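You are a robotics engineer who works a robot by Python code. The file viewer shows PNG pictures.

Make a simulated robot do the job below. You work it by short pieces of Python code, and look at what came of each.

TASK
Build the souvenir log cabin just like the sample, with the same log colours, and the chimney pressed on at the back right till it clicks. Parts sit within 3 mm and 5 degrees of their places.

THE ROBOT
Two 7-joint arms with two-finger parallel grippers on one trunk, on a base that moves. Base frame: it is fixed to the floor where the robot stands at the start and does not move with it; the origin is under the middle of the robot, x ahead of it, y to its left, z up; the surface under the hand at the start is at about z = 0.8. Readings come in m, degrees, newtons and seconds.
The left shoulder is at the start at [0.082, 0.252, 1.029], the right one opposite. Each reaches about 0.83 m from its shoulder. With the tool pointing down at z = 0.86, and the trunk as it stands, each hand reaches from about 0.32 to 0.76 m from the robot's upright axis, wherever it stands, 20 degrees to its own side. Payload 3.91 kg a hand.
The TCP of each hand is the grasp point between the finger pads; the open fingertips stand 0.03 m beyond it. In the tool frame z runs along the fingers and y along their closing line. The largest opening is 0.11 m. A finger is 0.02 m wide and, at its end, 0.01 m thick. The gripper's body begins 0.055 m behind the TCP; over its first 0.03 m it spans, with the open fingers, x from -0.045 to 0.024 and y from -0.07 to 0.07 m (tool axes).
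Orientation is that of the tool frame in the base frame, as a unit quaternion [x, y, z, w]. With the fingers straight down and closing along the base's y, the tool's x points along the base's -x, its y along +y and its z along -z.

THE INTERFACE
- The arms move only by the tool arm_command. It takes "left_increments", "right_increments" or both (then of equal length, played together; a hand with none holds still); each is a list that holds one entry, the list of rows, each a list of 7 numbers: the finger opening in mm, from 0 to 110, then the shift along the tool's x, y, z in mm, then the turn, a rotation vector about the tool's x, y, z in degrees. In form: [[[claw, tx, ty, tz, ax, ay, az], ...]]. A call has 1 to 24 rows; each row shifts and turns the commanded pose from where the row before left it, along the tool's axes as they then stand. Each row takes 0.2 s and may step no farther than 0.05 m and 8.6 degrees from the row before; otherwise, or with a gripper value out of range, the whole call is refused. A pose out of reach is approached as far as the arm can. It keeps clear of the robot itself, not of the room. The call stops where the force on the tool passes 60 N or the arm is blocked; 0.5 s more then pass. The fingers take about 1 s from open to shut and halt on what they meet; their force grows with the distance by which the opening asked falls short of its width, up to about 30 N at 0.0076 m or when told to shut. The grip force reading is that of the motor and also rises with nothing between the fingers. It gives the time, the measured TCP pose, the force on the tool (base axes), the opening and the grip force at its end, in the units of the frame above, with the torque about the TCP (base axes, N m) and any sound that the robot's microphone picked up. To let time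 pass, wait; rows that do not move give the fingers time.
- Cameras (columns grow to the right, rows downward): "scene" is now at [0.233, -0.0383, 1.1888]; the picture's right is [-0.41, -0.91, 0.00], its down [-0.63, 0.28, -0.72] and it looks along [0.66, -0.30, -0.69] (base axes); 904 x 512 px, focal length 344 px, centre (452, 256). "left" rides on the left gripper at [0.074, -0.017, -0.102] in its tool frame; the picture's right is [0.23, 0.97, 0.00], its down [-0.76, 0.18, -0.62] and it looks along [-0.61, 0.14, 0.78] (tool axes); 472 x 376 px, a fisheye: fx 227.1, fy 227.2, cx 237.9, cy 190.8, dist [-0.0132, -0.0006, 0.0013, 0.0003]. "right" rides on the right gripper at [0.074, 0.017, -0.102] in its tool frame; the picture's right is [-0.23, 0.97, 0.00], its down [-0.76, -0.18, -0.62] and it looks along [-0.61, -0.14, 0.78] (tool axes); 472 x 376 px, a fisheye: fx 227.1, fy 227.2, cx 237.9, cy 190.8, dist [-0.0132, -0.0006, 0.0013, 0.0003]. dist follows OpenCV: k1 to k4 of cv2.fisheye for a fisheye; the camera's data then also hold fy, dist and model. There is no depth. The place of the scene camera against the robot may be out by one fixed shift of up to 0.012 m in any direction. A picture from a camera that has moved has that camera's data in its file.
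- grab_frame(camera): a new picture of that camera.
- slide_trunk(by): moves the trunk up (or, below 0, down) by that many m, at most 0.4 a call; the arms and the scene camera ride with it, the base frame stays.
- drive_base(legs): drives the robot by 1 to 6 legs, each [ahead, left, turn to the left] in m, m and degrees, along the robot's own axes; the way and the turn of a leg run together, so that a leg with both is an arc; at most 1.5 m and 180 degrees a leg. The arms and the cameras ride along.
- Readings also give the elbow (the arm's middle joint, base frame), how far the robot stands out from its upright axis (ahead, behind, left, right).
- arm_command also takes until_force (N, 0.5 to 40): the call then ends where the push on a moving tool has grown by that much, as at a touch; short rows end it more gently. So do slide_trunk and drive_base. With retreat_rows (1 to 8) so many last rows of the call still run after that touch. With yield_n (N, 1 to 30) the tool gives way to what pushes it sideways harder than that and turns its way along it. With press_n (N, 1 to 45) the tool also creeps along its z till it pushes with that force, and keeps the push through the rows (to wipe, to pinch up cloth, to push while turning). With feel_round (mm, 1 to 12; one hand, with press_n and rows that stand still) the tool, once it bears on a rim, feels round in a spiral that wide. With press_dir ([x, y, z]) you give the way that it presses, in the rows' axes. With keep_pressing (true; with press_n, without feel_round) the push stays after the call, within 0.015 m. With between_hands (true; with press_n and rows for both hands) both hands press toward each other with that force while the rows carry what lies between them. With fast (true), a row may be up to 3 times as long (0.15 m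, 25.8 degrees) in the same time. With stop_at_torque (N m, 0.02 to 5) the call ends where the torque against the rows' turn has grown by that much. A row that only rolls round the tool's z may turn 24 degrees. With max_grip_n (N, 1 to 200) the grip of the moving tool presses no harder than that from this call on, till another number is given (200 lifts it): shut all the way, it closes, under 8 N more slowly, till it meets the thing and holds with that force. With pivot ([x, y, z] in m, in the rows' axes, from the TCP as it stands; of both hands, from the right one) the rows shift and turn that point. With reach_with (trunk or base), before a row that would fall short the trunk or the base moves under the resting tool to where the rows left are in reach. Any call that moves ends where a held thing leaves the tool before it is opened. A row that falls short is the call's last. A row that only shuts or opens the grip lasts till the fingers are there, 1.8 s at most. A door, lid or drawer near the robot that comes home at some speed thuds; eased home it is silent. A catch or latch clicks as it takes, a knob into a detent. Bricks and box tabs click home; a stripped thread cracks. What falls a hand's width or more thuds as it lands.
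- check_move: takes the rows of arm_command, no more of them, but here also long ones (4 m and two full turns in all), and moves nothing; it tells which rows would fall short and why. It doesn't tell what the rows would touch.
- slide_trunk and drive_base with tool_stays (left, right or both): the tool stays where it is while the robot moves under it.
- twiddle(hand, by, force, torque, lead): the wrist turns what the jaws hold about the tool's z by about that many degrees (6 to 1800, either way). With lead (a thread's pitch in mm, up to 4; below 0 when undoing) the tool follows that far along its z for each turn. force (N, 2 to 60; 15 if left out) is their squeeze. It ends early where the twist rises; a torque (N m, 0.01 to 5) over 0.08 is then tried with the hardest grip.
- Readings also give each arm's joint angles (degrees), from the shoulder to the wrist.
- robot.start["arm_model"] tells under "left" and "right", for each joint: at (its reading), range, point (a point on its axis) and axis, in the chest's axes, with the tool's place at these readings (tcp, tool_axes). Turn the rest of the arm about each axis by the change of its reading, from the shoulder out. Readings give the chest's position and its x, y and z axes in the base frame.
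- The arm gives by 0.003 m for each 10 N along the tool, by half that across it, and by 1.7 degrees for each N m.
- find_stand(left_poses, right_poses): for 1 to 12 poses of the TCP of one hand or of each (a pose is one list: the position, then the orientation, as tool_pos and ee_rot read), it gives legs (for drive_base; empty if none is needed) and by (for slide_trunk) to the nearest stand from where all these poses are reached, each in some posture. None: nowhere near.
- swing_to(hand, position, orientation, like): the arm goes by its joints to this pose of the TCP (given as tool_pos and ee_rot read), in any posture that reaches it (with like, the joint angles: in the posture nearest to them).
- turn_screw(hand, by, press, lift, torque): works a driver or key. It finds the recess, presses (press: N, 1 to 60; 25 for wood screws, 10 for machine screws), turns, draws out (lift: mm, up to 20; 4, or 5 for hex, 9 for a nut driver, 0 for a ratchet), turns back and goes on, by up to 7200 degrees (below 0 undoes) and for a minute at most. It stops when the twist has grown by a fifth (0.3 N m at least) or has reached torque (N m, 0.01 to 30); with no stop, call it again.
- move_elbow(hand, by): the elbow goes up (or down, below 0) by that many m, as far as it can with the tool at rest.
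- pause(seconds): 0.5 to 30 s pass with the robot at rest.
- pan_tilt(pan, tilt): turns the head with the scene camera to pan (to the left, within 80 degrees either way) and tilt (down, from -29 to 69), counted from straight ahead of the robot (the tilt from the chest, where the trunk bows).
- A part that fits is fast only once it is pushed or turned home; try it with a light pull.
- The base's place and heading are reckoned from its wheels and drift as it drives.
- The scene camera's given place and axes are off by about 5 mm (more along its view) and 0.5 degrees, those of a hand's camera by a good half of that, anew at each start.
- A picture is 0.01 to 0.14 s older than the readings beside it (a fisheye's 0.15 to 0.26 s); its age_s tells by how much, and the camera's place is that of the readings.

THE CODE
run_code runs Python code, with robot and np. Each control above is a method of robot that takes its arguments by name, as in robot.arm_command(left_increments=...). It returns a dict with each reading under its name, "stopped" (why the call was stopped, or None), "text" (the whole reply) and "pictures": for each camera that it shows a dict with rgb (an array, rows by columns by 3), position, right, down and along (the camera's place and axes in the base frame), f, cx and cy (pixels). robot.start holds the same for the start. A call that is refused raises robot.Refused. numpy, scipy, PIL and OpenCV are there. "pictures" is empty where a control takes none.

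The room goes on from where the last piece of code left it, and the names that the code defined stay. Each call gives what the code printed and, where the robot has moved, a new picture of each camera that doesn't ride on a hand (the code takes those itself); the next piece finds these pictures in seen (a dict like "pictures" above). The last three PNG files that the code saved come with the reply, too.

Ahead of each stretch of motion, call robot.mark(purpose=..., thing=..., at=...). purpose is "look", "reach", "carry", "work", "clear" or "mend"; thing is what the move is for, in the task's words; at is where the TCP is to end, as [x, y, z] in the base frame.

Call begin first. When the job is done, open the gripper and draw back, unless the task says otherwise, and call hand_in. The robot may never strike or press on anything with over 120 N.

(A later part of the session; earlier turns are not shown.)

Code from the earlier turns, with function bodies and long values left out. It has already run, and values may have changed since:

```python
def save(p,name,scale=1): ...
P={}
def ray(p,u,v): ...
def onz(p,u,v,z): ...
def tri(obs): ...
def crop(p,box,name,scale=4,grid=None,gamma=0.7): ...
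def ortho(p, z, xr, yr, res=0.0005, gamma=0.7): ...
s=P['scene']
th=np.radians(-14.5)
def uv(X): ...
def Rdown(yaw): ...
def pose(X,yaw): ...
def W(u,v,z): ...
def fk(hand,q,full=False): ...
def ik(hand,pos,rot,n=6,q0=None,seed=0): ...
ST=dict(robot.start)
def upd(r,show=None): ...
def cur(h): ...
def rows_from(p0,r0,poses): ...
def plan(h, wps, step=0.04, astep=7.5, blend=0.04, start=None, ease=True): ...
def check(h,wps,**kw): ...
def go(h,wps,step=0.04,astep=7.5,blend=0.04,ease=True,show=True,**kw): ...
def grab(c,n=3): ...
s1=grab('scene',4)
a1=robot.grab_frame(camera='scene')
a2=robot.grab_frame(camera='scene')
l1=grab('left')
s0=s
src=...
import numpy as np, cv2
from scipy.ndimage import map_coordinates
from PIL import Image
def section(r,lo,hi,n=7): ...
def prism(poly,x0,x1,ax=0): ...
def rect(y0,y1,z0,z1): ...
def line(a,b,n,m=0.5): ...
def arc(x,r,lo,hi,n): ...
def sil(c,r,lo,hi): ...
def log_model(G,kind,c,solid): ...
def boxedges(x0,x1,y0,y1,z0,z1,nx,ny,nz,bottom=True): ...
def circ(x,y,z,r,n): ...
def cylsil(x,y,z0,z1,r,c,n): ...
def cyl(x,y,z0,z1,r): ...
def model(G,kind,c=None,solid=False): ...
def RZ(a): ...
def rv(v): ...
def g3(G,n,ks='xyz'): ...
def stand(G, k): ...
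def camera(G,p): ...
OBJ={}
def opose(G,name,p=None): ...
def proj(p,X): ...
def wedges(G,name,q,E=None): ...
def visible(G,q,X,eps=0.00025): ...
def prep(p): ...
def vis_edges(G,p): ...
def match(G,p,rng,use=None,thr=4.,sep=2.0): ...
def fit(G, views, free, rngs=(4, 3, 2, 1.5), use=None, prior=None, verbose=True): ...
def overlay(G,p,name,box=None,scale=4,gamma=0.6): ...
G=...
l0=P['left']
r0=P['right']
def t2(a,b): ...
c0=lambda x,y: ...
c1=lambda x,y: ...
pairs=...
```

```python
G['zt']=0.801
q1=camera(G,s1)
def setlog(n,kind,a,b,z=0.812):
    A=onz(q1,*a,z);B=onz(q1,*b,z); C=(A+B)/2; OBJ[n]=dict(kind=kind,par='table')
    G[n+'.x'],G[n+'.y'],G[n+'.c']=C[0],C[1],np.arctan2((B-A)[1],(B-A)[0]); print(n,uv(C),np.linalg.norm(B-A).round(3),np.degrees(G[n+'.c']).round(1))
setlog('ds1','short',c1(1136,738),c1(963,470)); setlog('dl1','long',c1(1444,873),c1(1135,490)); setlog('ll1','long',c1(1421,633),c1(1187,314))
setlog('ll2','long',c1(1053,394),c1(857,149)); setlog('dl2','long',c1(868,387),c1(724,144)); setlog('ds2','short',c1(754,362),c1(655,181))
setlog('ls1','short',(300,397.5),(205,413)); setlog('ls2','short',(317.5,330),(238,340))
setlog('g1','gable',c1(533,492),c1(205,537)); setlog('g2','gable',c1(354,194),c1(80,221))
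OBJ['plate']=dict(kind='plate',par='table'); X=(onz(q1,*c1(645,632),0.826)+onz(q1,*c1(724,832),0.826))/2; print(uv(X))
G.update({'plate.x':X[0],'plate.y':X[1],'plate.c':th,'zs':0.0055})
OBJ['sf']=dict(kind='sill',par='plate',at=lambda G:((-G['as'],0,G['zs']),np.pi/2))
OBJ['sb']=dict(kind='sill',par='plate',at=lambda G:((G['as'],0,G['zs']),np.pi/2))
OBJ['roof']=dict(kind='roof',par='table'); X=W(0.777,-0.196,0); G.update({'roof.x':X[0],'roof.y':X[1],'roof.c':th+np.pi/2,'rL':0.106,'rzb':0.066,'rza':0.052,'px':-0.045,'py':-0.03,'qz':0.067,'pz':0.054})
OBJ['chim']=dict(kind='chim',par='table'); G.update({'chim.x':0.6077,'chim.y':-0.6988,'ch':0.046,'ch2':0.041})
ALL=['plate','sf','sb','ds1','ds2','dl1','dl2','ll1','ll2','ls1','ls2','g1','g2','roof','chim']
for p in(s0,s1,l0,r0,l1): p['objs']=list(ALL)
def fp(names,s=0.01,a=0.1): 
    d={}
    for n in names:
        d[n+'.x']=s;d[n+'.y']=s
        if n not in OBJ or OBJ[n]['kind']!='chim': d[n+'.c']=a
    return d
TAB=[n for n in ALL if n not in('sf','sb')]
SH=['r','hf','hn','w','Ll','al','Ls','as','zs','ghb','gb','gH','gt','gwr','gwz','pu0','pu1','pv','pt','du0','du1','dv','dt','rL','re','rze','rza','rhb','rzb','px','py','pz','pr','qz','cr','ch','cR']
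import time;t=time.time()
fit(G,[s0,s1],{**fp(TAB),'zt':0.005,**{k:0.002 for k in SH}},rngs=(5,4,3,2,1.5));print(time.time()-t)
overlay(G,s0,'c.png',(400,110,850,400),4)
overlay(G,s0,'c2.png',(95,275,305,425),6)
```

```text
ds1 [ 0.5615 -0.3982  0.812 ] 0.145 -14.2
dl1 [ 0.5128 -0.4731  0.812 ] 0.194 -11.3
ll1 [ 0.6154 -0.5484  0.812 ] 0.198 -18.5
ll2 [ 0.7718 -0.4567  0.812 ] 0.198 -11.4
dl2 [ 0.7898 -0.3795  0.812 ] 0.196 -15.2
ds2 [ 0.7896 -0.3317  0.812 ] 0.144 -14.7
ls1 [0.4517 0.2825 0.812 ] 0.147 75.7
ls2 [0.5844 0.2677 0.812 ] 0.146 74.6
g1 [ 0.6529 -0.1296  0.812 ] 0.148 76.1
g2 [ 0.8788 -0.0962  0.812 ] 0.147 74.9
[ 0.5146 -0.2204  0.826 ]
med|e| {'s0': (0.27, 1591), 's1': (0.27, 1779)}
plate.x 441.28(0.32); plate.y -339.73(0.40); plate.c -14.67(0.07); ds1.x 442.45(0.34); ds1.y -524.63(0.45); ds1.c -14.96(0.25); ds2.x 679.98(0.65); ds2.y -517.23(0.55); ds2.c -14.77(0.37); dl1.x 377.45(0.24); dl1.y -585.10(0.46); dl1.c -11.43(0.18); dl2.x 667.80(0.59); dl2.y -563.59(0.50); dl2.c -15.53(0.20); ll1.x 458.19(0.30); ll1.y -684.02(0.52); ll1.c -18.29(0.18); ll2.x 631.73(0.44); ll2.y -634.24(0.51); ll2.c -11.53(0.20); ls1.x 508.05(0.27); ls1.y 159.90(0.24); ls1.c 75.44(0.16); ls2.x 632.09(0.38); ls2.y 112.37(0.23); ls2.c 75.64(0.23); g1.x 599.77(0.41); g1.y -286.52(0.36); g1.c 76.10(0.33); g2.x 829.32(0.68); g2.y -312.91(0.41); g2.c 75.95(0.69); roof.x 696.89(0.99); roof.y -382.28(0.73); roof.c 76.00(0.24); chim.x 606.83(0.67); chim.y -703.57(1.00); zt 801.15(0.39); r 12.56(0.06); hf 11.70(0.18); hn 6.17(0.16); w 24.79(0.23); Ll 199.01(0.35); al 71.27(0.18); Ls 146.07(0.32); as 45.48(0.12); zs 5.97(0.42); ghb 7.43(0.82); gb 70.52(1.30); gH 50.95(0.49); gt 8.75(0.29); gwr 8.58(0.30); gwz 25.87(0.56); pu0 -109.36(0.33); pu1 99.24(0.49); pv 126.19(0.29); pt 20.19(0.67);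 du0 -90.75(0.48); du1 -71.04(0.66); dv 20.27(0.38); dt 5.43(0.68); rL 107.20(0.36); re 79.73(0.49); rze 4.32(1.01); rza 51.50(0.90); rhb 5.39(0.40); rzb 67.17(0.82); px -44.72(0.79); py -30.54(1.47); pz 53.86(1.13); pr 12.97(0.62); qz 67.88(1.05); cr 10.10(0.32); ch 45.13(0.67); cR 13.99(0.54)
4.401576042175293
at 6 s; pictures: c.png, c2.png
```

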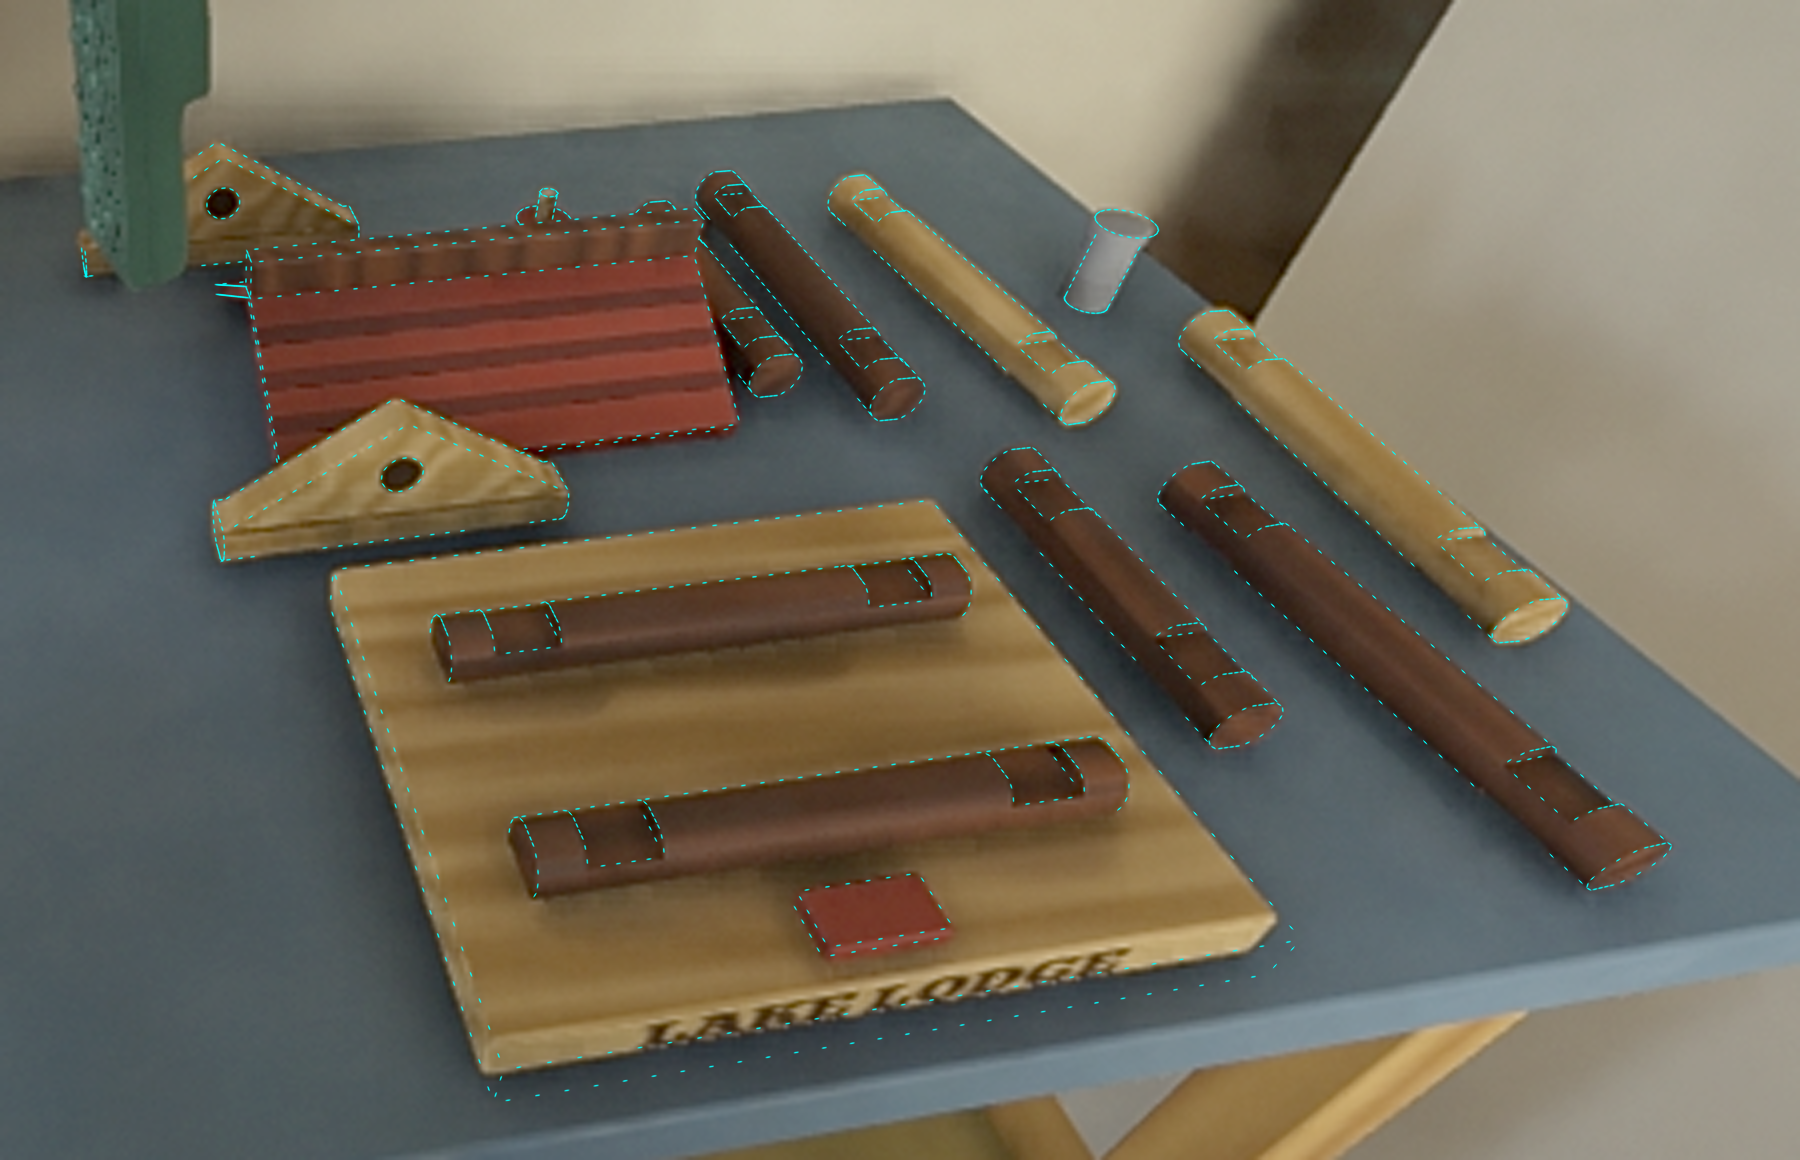

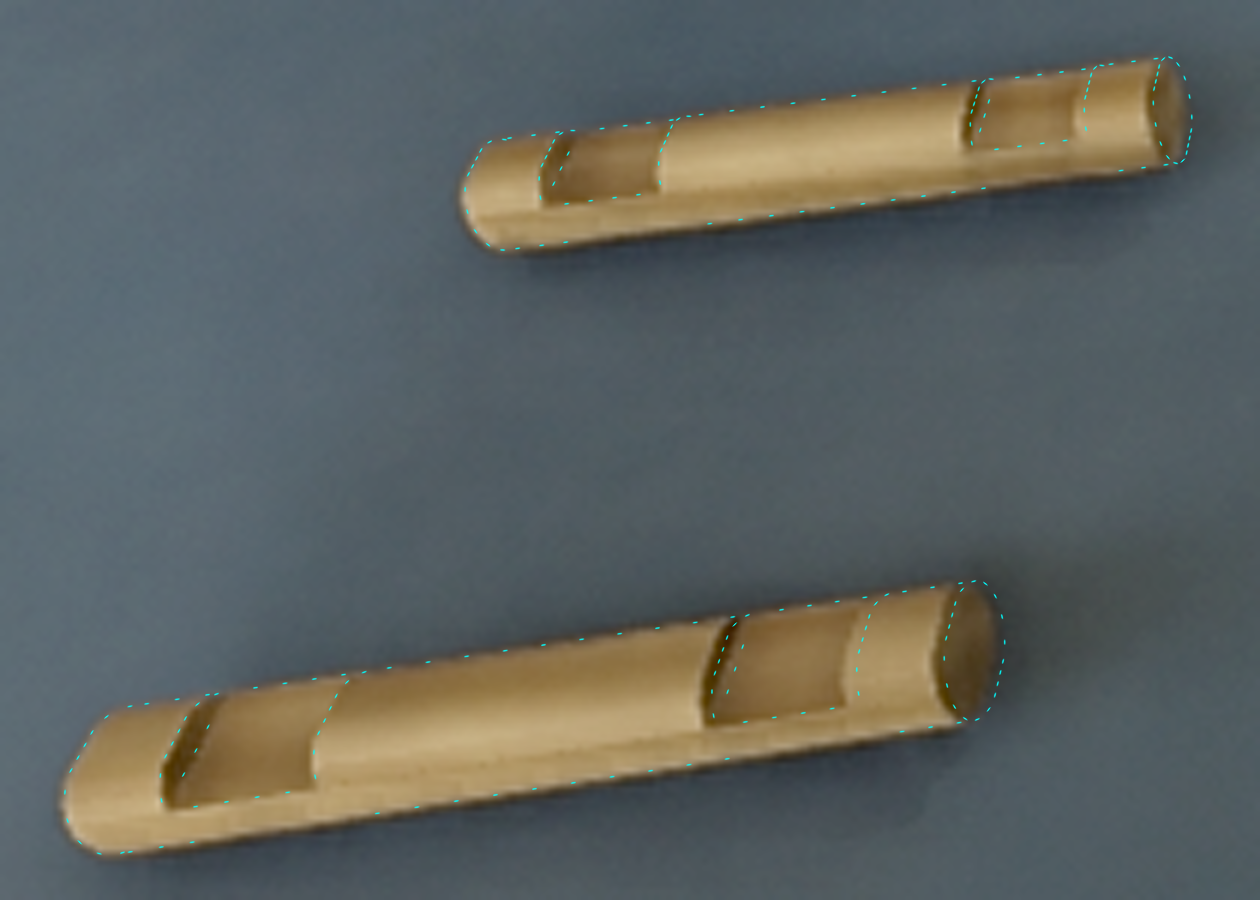

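```python
G['pu0']=-0.099; G['re']=0.074
CAMP={**{'scene.'+k:0.005 for k in 'xyz'},**{'shift.'+k:0.005 for k in 'xyz'},**{'scene.'+k:0.008 for k in 'abc'},**{h+'.'+k:0.003 for k in 'xyz' for h in('left','right')},**{h+'.'+k:0.005 for k in 'abc' for h in('left','right')}}
def vp(views,s=0.0003,a=0.0007):
    d={}
    for p in views:
        for k in 'xyz': d[p['id']+'.'+k]=s
        for k in 'abc': d[p['id']+'.'+k]=a
    return d
def zero(*ds): return {k:0. for d in ds for k in d}
VW=[s0,s1,l0,r0,l1]
fit(G,VW,{**fp(TAB),'zt':0.01,**{k:0.002 for k in SH},**CAMP,**vp(VW)},rngs=(5,4,4,3,2,1.5,1.5),prior=zero(CAMP,vp(VW)))
overlay(G,s0,'c.png',(400,110,850,400),4)
overlay(G,r0,'c2.png',(130,70,472,260),5)
overlay(G,l0,'c3.png',(0,0,380,220),4)
```

```text
med|e| {'s0': (0.21, 1654), 's1': (0.22, 1785), 'l0': (0.26, 1017), 'r0': (0.42, 585), 'l1': (0.27, 91)}
plate.x 441.96(1.24); plate.y -338.83(1.17); plate.c -14.85(0.14); ds1.x 443.78(1.57); ds1.y -523.40(1.40); ds1.c -14.87(0.27); ds2.x 679.21(1.83); ds2.y -515.52(1.69); ds2.c -14.70(0.34); dl1.x 378.46(1.63); dl1.y -582.98(1.44); dl1.c -11.15(0.22); dl2.x 666.37(1.88); dl2.y -560.91(1.71); dl2.c -15.32(0.23); ll1.x 458.30(1.87); ll1.y -680.13(1.65); ll1.c -17.95(0.22); ll2.x 630.36(1.94); ll2.y -630.70(1.74); ll2.c -11.27(0.23); ls1.x 513.43(1.04); ls1.y 160.73(1.04); ls1.c 75.17(0.18); ls2.x 637.38(1.20); ls2.y 112.31(1.25); ls2.c 75.30(0.22); g1.x 601.26(1.36); g1.y -287.27(1.36); g1.c 75.58(0.32); g2.x 829.14(1.80); g2.y -313.05(1.77); g2.c 75.19(0.69); roof.x 695.23(1.83); roof.y -381.40(1.69); roof.c 75.16(0.26); chim.x 605.30(2.10); chim.y -699.06(1.93); zt 806.61(2.20); r 12.52(0.05); hf 11.66(0.15); hn 6.20(0.14); w 24.70(0.18); Ll 196.78(0.46); al 70.39(0.20); Ls 146.22(0.36); as 45.02(0.11); zs 6.02(0.32); ghb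 7.22(0.76); gb 70.79(1.22); gH 51.25(0.46); gt 8.79(0.27); gwr 8.44(0.27); gwz 26.32(0.51); pu0 -98.41(0.29); pu1 98.66(0.38); pv 124.44(0.30); pt 22.37(0.40); du0 -89.83(0.47); du1 -71.03(0.54); dv 19.88(0.37); dt 6.29(0.63); rL 106.50(0.38); re 77.09(0.69); rze 4.94(0.98); rza 52.18(0.90); rhb 4.85(0.36); rzb 68.66(0.79); px -43.81(0.76); py -31.66(1.41); pz 54.29(1.11); pr 12.66(0.57); qz 68.13(1.03); cr 9.88(0.30); ch 44.33(0.61); cR 13.09(0.47); scene.x 1.06(3.57); scene.y -4.85(3.63); scene.z -0.78(3.62); shift.x 2.10(3.56); shift.y -2.11(3.57); shift.z 4.03(3.69); scene.a -0.36(0.06); scene.b -0.18(0.10); scene.c 0.28(0.10); left.x -6.00(1.03); right.x 6.37(1.41); left.y -3.38(1.62); right.y -0.67(1.83); left.z -5.01(1.75); right.z 4.30(1.81); left.a 0.17(0.12); right.a -0.36(0.16); left.b -0.04(0.10); right.b 0.29(0.12); left.c 0.14(0.11); right.c -0.08(0.11); s0.x 0.11(0.27); s0.y -0.16(0.27); s0.z -0.20(0.28); s0.a 0.00(0.03); s0.b 0.01(0.03); s0.c -0.01(0.03); s1.x -0.10(0.27); s1.y 0.16(0.27); s1.z 0.22(0.28); s1.a -0.00(0.03); s1.b -0.01(0.03); s1.c 0.01(0.03); l0.x -0.05(0.30); l0.y -0.08(0.30); l0.z 0.03(0.30); l0.a -0.00(0.04); l0.b 0.00(0.04); l0.c -0.00(0.04); r0.x 0.04(0.30); r0.y 0.06(0.30); r0.z -0.04(0.30); r0.a 0.00(0.04); r0.b -0.01(0.04); r0.c 0.00(0.04); l1.x -0.00(0.30); l1.y 0.01(0.30); l1.z -0.02(0.30); l1.a 0.00(0.04); l1.b 0.00(0.04); l1.c -0.00(0.04)
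at 6 s; pictures: c.png, c2.png, c3.png
```

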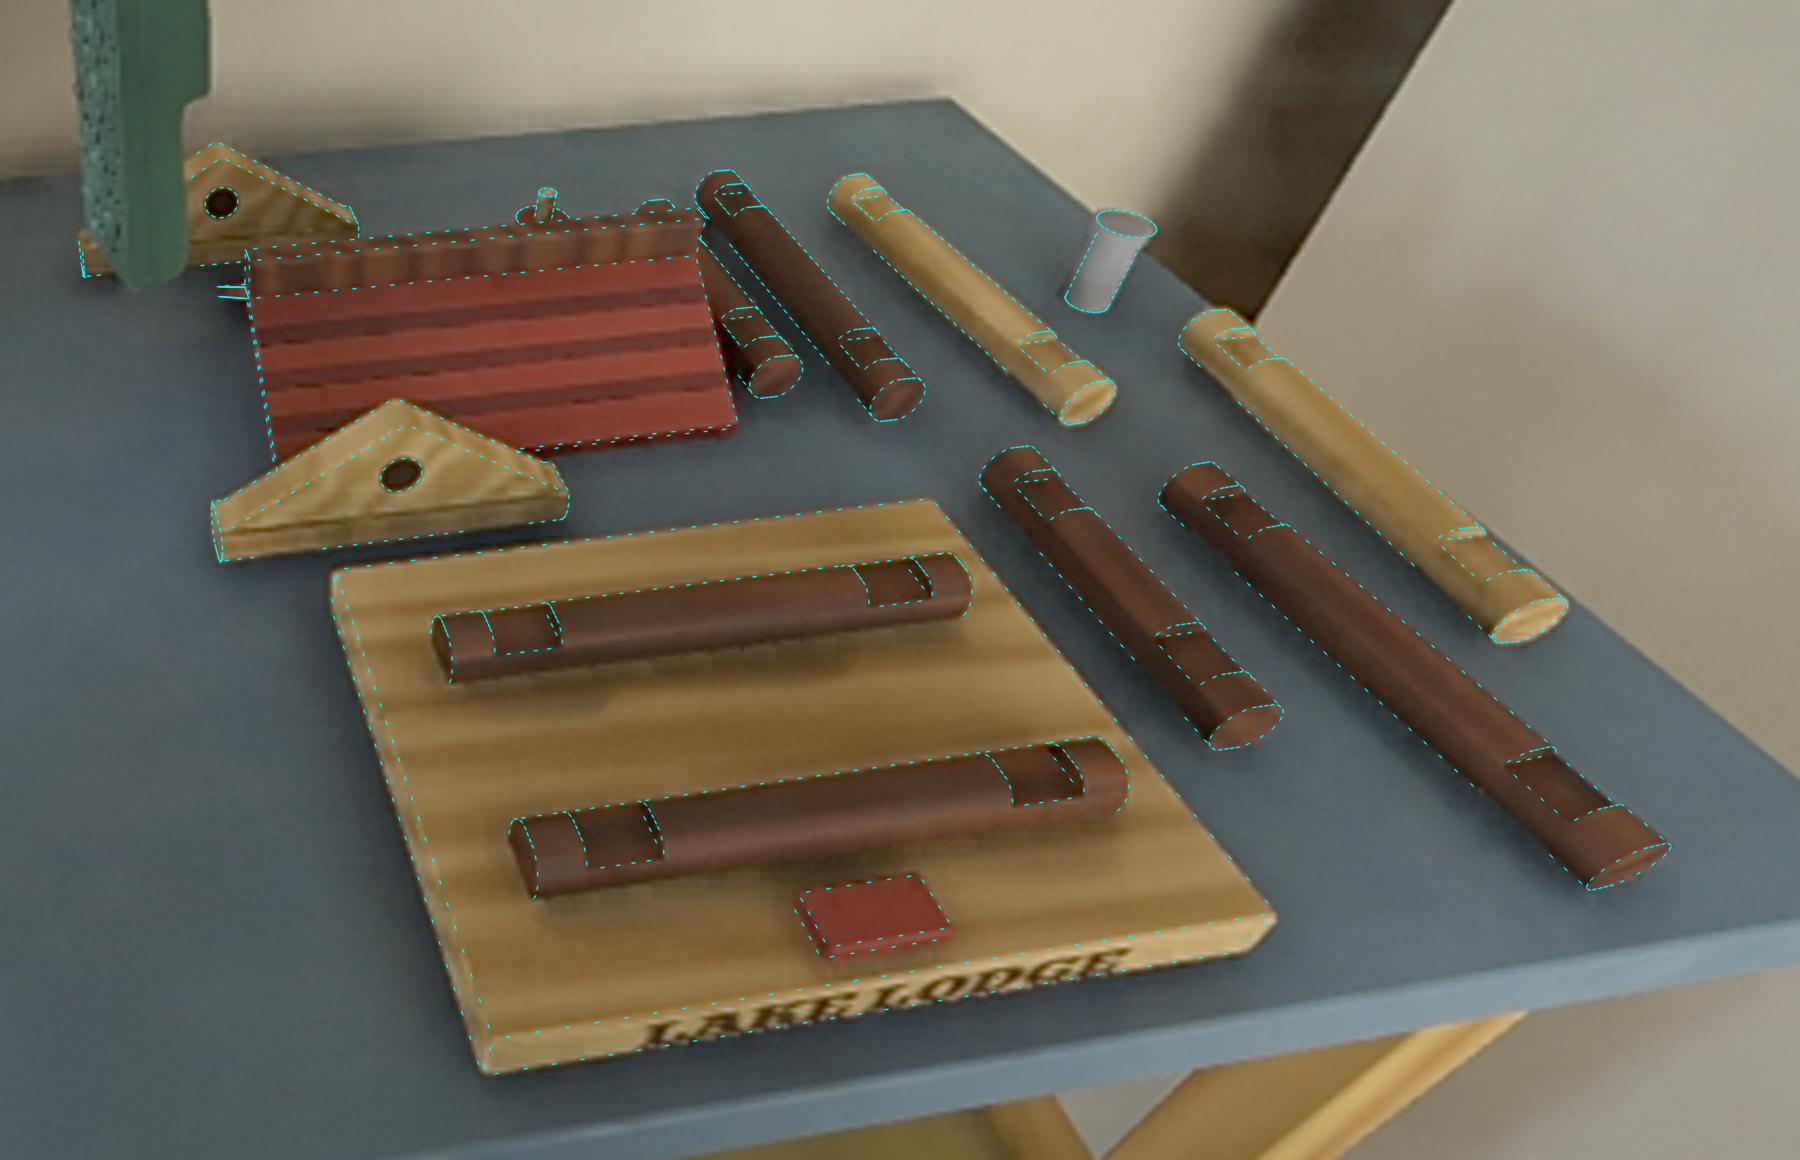

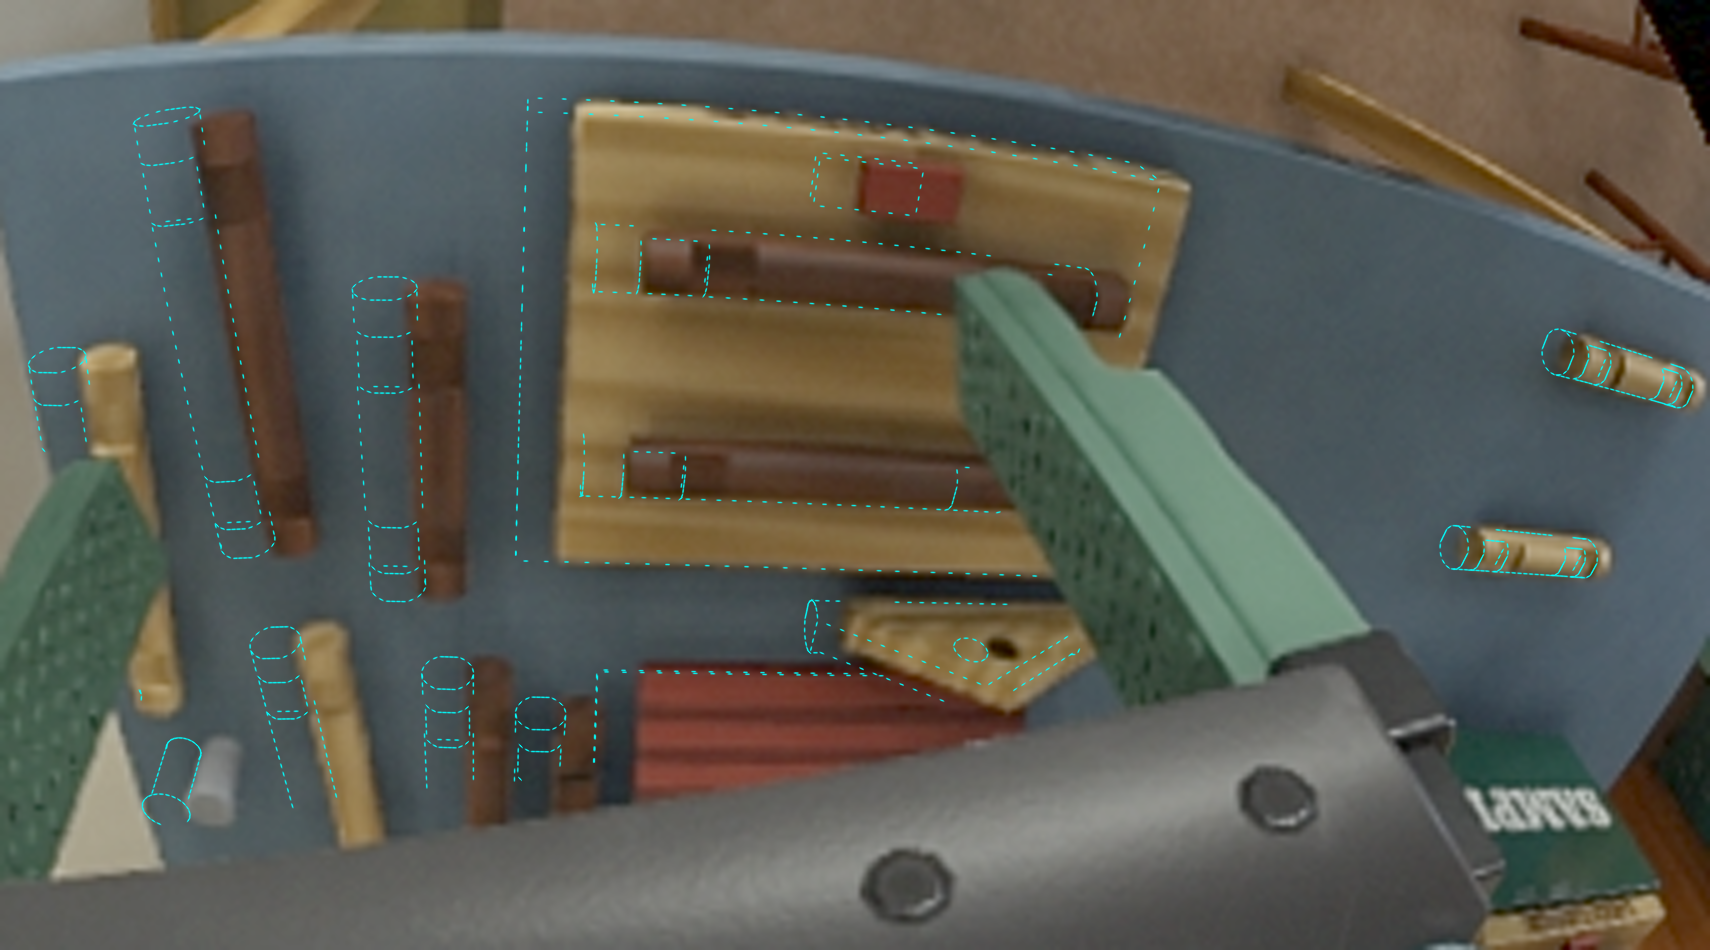

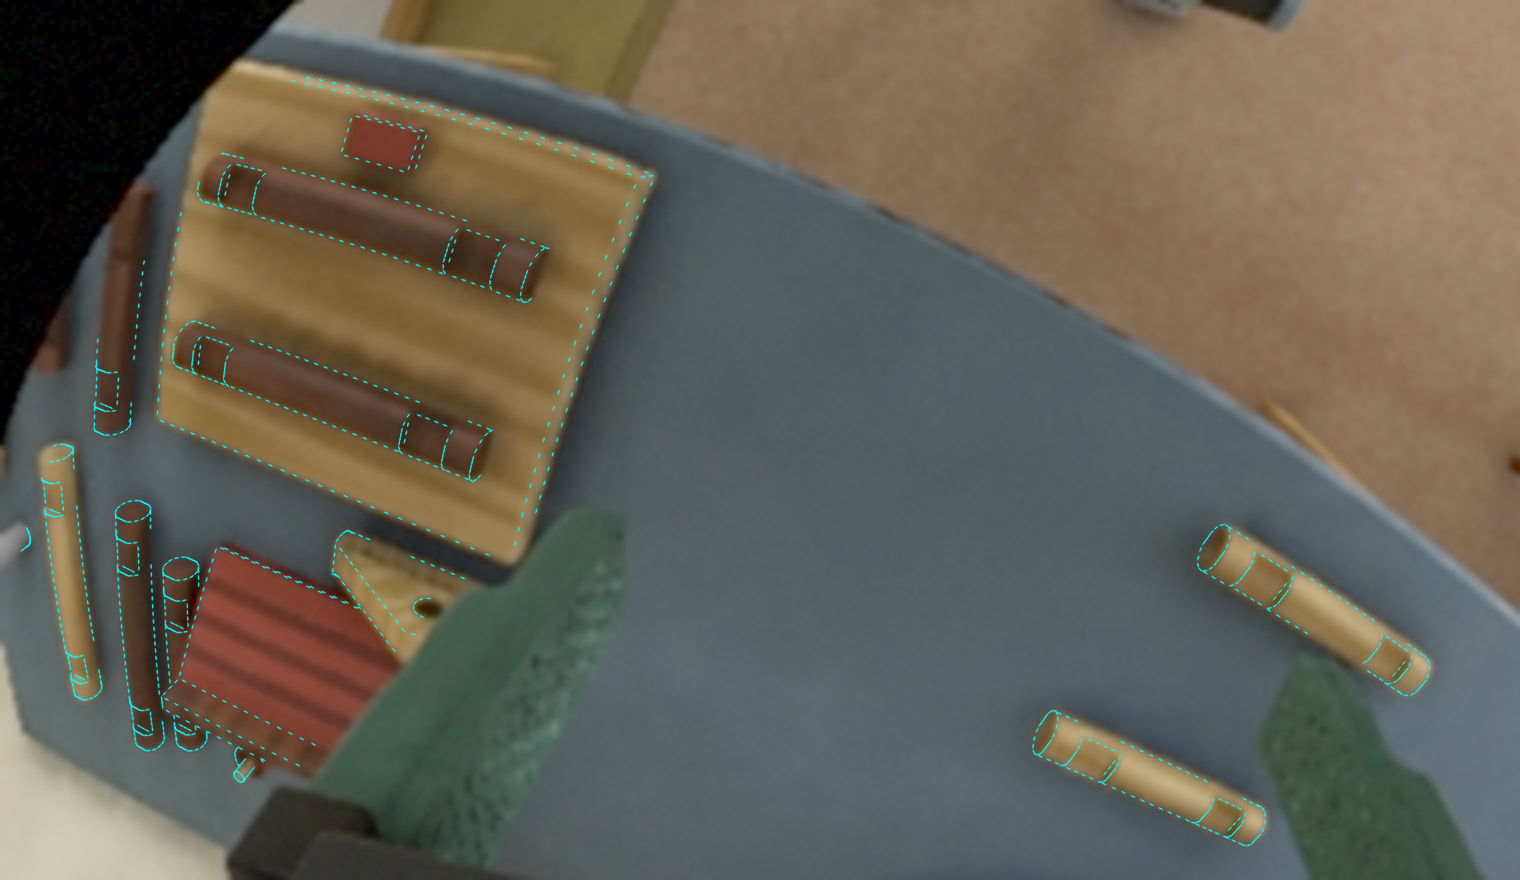

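```python
G['right.x']=-0.011
RC={k:v for k,v in CAMP.items() if k.startswith('right')}
fit(G,[r0],{k:v*3 for k,v in RC.items()},rngs=(5,4,3,2))
fit(G,VW,{**fp(TAB),'zt':0.01,**{k:0.002 for k in SH},**CAMP,**vp(VW)},rngs=(3,2,1.5,1.5),prior=zero(CAMP,vp(VW)))
overlay(G,r0,'c2.png',(130,70,472,260),5)
th=G['plate.c']; U=np.array([np.cos(th),np.sin(th),0]); V=np.array([-np.sin(th),np.cos(th),0])
for n in ALL: print(n,uv(opose(G,n)[1]))
q1=camera(G,s1);q0=camera(G,s0)
print('table',uv(onz(q1,746,361,G['zt'])),uv(onz(q1,597,185,G['zt'])),uv(onz(q1,5,487,G['zt'])))
crop(s1,(500,340,904,512),'c.png',4,20,0.5)
```

```text
med|e| {'r0': (0.28, 1185)}
right.x -7.36(0.58); right.y 3.90(1.03); right.z -3.69(0.38); right.a 0.08(0.12); right.b -0.37(0.06); right.c -0.20(0.03)
med|e| {'s0': (0.21, 1654), 's1': (0.22, 1789), 'l0': (0.25, 1019), 'r0': (0.25, 1150), 'l1': (0.28, 99)}
plate.x 442.88(1.23); plate.y -336.21(1.15); plate.c -14.76(0.14); ds1.x 444.92(1.55); ds1.y -519.48(1.38); ds1.c -14.83(0.25); ds2.x 679.56(1.80); ds2.y -511.31(1.68); ds2.c -14.68(0.34); dl1.x 379.92(1.61); dl1.y -578.79(1.42); dl1.c -11.11(0.20); dl2.x 666.91(1.86); dl2.y -556.64(1.69); dl2.c -15.21(0.22); ll1.x 459.56(1.85); ll1.y -675.22(1.63); ll1.c -18.00(0.20); ll2.x 630.92(1.91); ll2.y -625.99(1.72); ll2.c -11.24(0.22); ls1.x 513.06(1.03); ls1.y 162.29(1.03); ls1.c 75.28(0.18); ls2.x 636.98(1.19); ls2.y 114.30(1.24); ls2.c 75.39(0.21); g1.x 601.45(1.35); g1.y -284.41(1.34); g1.c 75.52(0.31); g2.x 829.09(1.78); g2.y -309.56(1.76); g2.c 75.15(0.69); roof.x 694.44(1.72); roof.y -377.05(1.62); roof.c 75.09(0.25); chim.x 606.54(2.06); chim.y -694.65(1.88); zt 804.74(2.18); r 12.48(0.05); hf 11.67(0.14); hn 6.21(0.14); w 24.62(0.18); Ll 196.11(0.45); al 70.14(0.19); Ls 145.97(0.35); as 45.00(0.11); zs 6.13(0.32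); ghb 6.86(0.71); gb 71.14(1.17); gH 51.13(0.46); gt 8.63(0.26); gwr 8.37(0.26); gwz 26.26(0.49); pu0 -98.21(0.28); pu1 98.68(0.38); pv 124.21(0.27); pt 21.81(0.35); du0 -89.66(0.46); du1 -70.99(0.51); dv 19.80(0.35); dt 6.54(0.62); rL 105.76(0.31); re 76.84(0.66); rze 6.55(0.77); rza 52.88(0.79); rhb 4.84(0.36); rzb 69.34(0.64); px -43.87(0.74); py -32.45(1.38); pz 54.77(1.07); pr 12.37(0.54); qz 68.28(1.01); cr 9.95(0.28); ch 43.87(0.57); cR 13.00(0.45); scene.x 0.73(3.57); scene.y -3.52(3.63); scene.z 0.41(3.62); shift.x 2.20(3.56); shift.y -1.79(3.57); shift.z 2.25(3.68); scene.a -0.32(0.06); scene.b -0.35(0.10); scene.c 0.25(0.10); left.x -5.05(1.01); right.x -4.90(1.30); left.y -4.64(1.61); right.y 0.93(1.77); left.z -2.44(1.74); right.z 0.31(1.79); left.a 0.13(0.12); right.a -0.10(0.13); left.b 0.09(0.10); right.b -0.20(0.11); left.c 0.07(0.11); right.c -0.25(0.11); s0.x 0.06(0.27); s0.y -0.04(0.27); s0.z 0.03(0.27); s0.a 0.00(0.03); s0.b 0.00(0.03); s0.c -0.00(0.03); s1.x -0.05(0.27); s1.y 0.03(0.27); s1.z -0.03(0.27); s1.a 0.00(0.03); s1.b -0.00(0.03); s1.c 0.00(0.03); l0.x -0.08(0.30); l0.y -0.00(0.30); l0.z -0.03(0.30); l0.a 0.01(0.04); l0.b 0.01(0.04); l0.c -0.00(0.04); r0.x -0.00(0.30); r0.y -0.05(0.30); r0.z 0.00(0.30); r0.a -0.01(0.04); r0.b -0.00(0.04); r0.c 0.00(0.04); l1.x 0.07(0.30); l1.y 0.02(0.30); l1.z 0.02(0.30); l1.a 0.00(0.04); l1.b -0.01(0.04); l1.c 0.00(0.04)
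plate [ 0.5139 -0.2123  0.8266]
sf [ 0.4689 -0.2123  0.8327]
sb [ 0.5589 -0.2123  0.8327]
ds1 [ 0.5626 -0.389   0.8164]
ds2 [ 0.7874 -0.3213  0.8164]
dl1 [ 0.5149 -0.4629  0.8164]
dl2 [ 0.7867 -0.3683  0.8164]
ll1 [ 0.6164 -0.5358  0.8164]
ll2 [ 0.7696 -0.4446  0.8164]
ls1 [0.4548 0.2877 0.8164]
ls2 [0.5868 0.2728 0.8164]
g1 [ 0.6541 -0.1218  0.8164]
g2 [ 0.8806 -0.0881  0.8164]
roof [ 0.7676 -0.1877  0.8047]
chim [ 0.7635 -0.5172  0.8047]
table [ 0.3945 -0.5732  0.8047] [ 0.9848 -0.5754  0.8047] [0.3955 0.6178 0.8047]
at 6 s; pictures: c2.png, c.png
```

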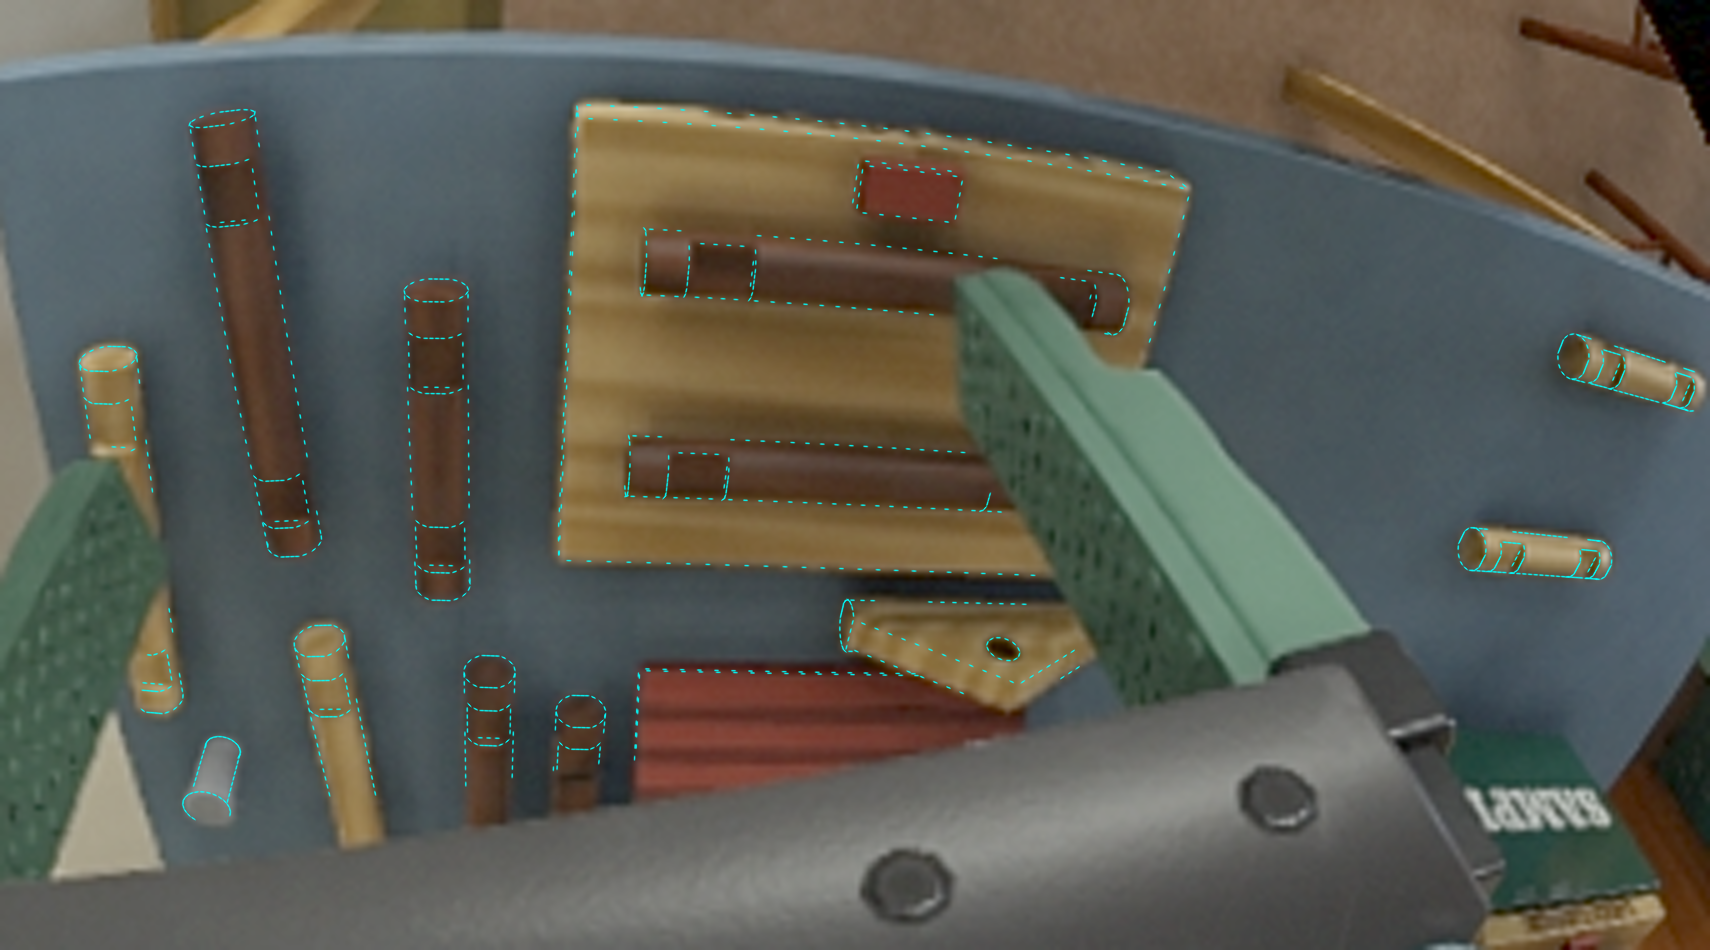

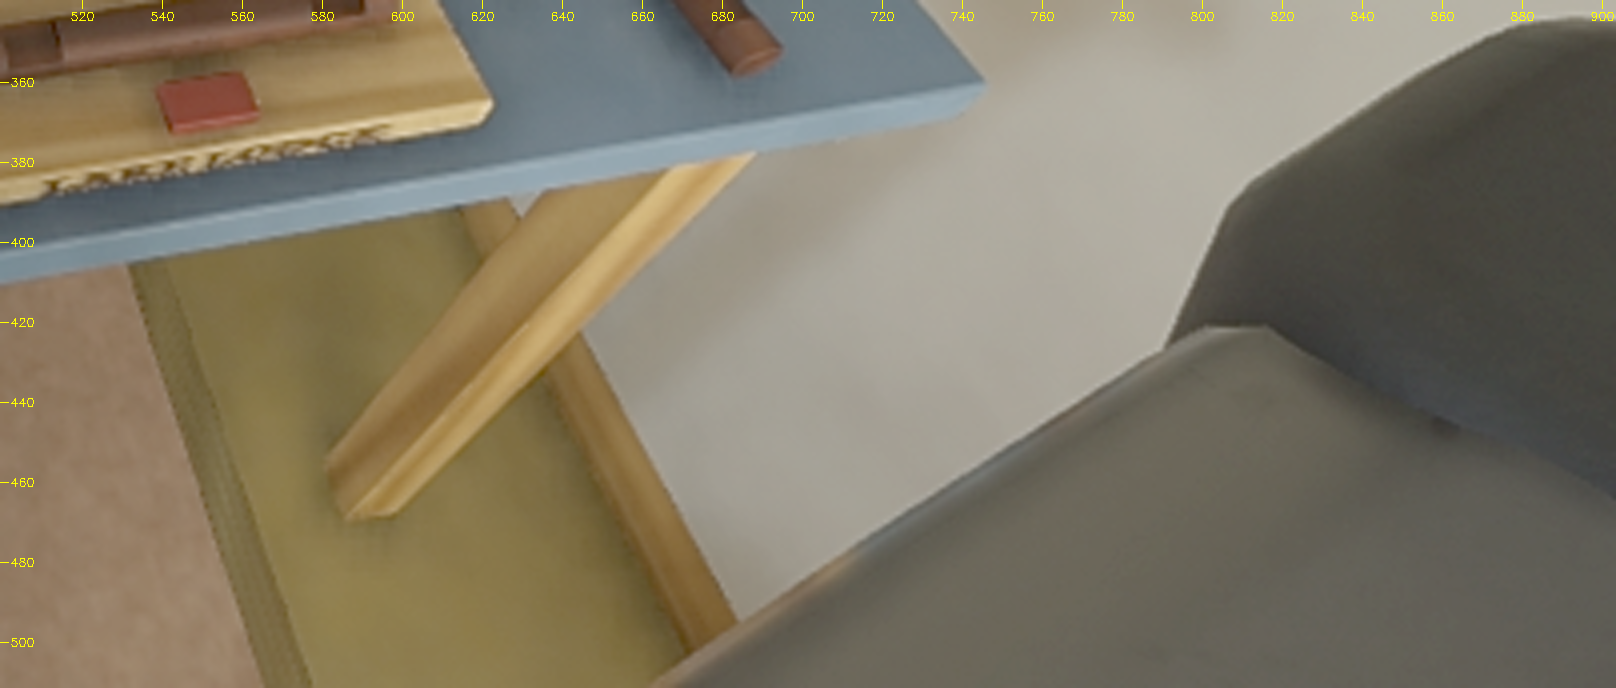

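```python
print('baseboard',uv(onz(q1,672,502,0)),uv(onz(q1,615,392,0)),uv(onz(q1,637,434,0)),'leg',uv(onz(q1,586,469,0)),uv(onz(q1,598,468,0)))
def plane_view(q,o,ex,ey,xr,yr,res,name,gamma=0.5,grid=0.01):
    xs=np.arange(xr[0],xr[1],res); ys=np.arange(yr[0],yr[1],res); X,Y=np.meshgrid(xs,ys)
    uv_=proj(q,np.array(o)+X.reshape(-1,1)*np.array(ex)+Y.reshape(-1,1)*np.array(ey)).astype(np.float32)
    im=cv2.remap(q['rgb'],uv_[:,0].reshape(X.shape),uv_[:,1].reshape(X.shape),cv2.INTER_CUBIC); im=(255*(im/255.)**gamma).astype(np.uint8)
    if grid:
        for x in np.arange(np.ceil(xr[0]/grid),xr[1]/grid):
            i=int(round((x*grid-xr[0])/res)); cv2.putText(im,'%d'%round(x*grid*1000),(i-10,12),0,0.4,(255,255,0),1)
            for y in np.arange(np.ceil(yr[0]/grid),yr[1]/grid):
                j=int(round((y*grid-yr[0])/res)); cv2.drawMarker(im,(i,j),(255,255,0),0,5,1); cv2.putText(im,'%d'%round(y*grid*1000),(0,j+4),0,0.4,(255,255,0),1)
    if name: Image.fromarray(im).save(name)
    return im
plane_view(q0,np.array(robot.start['left_tool_pos'])-[0.01,0,0],[0,-1,0],[0,0,-1],(-0.1,0.1),(-0.08,0.05),0.00015,'c.png')
plane_view(q1,np.array(ST['right_tool_pos'])+[0,0.067,0],[-1,0,0],[0,0,-1],(-0.08,0.12),(-0.2,0.06),0.00025,'c2.png');
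```

```text
baseboard [ 0.298  -0.7474  0.    ] [ 0.6738 -0.7465  0.    ] [ 0.5111 -0.7478  0.    ] leg [ 0.4344 -0.5096  0.    ] [ 0.4304 -0.5525  0.    ]
at 6 s; pictures: c.png, c2.png
```

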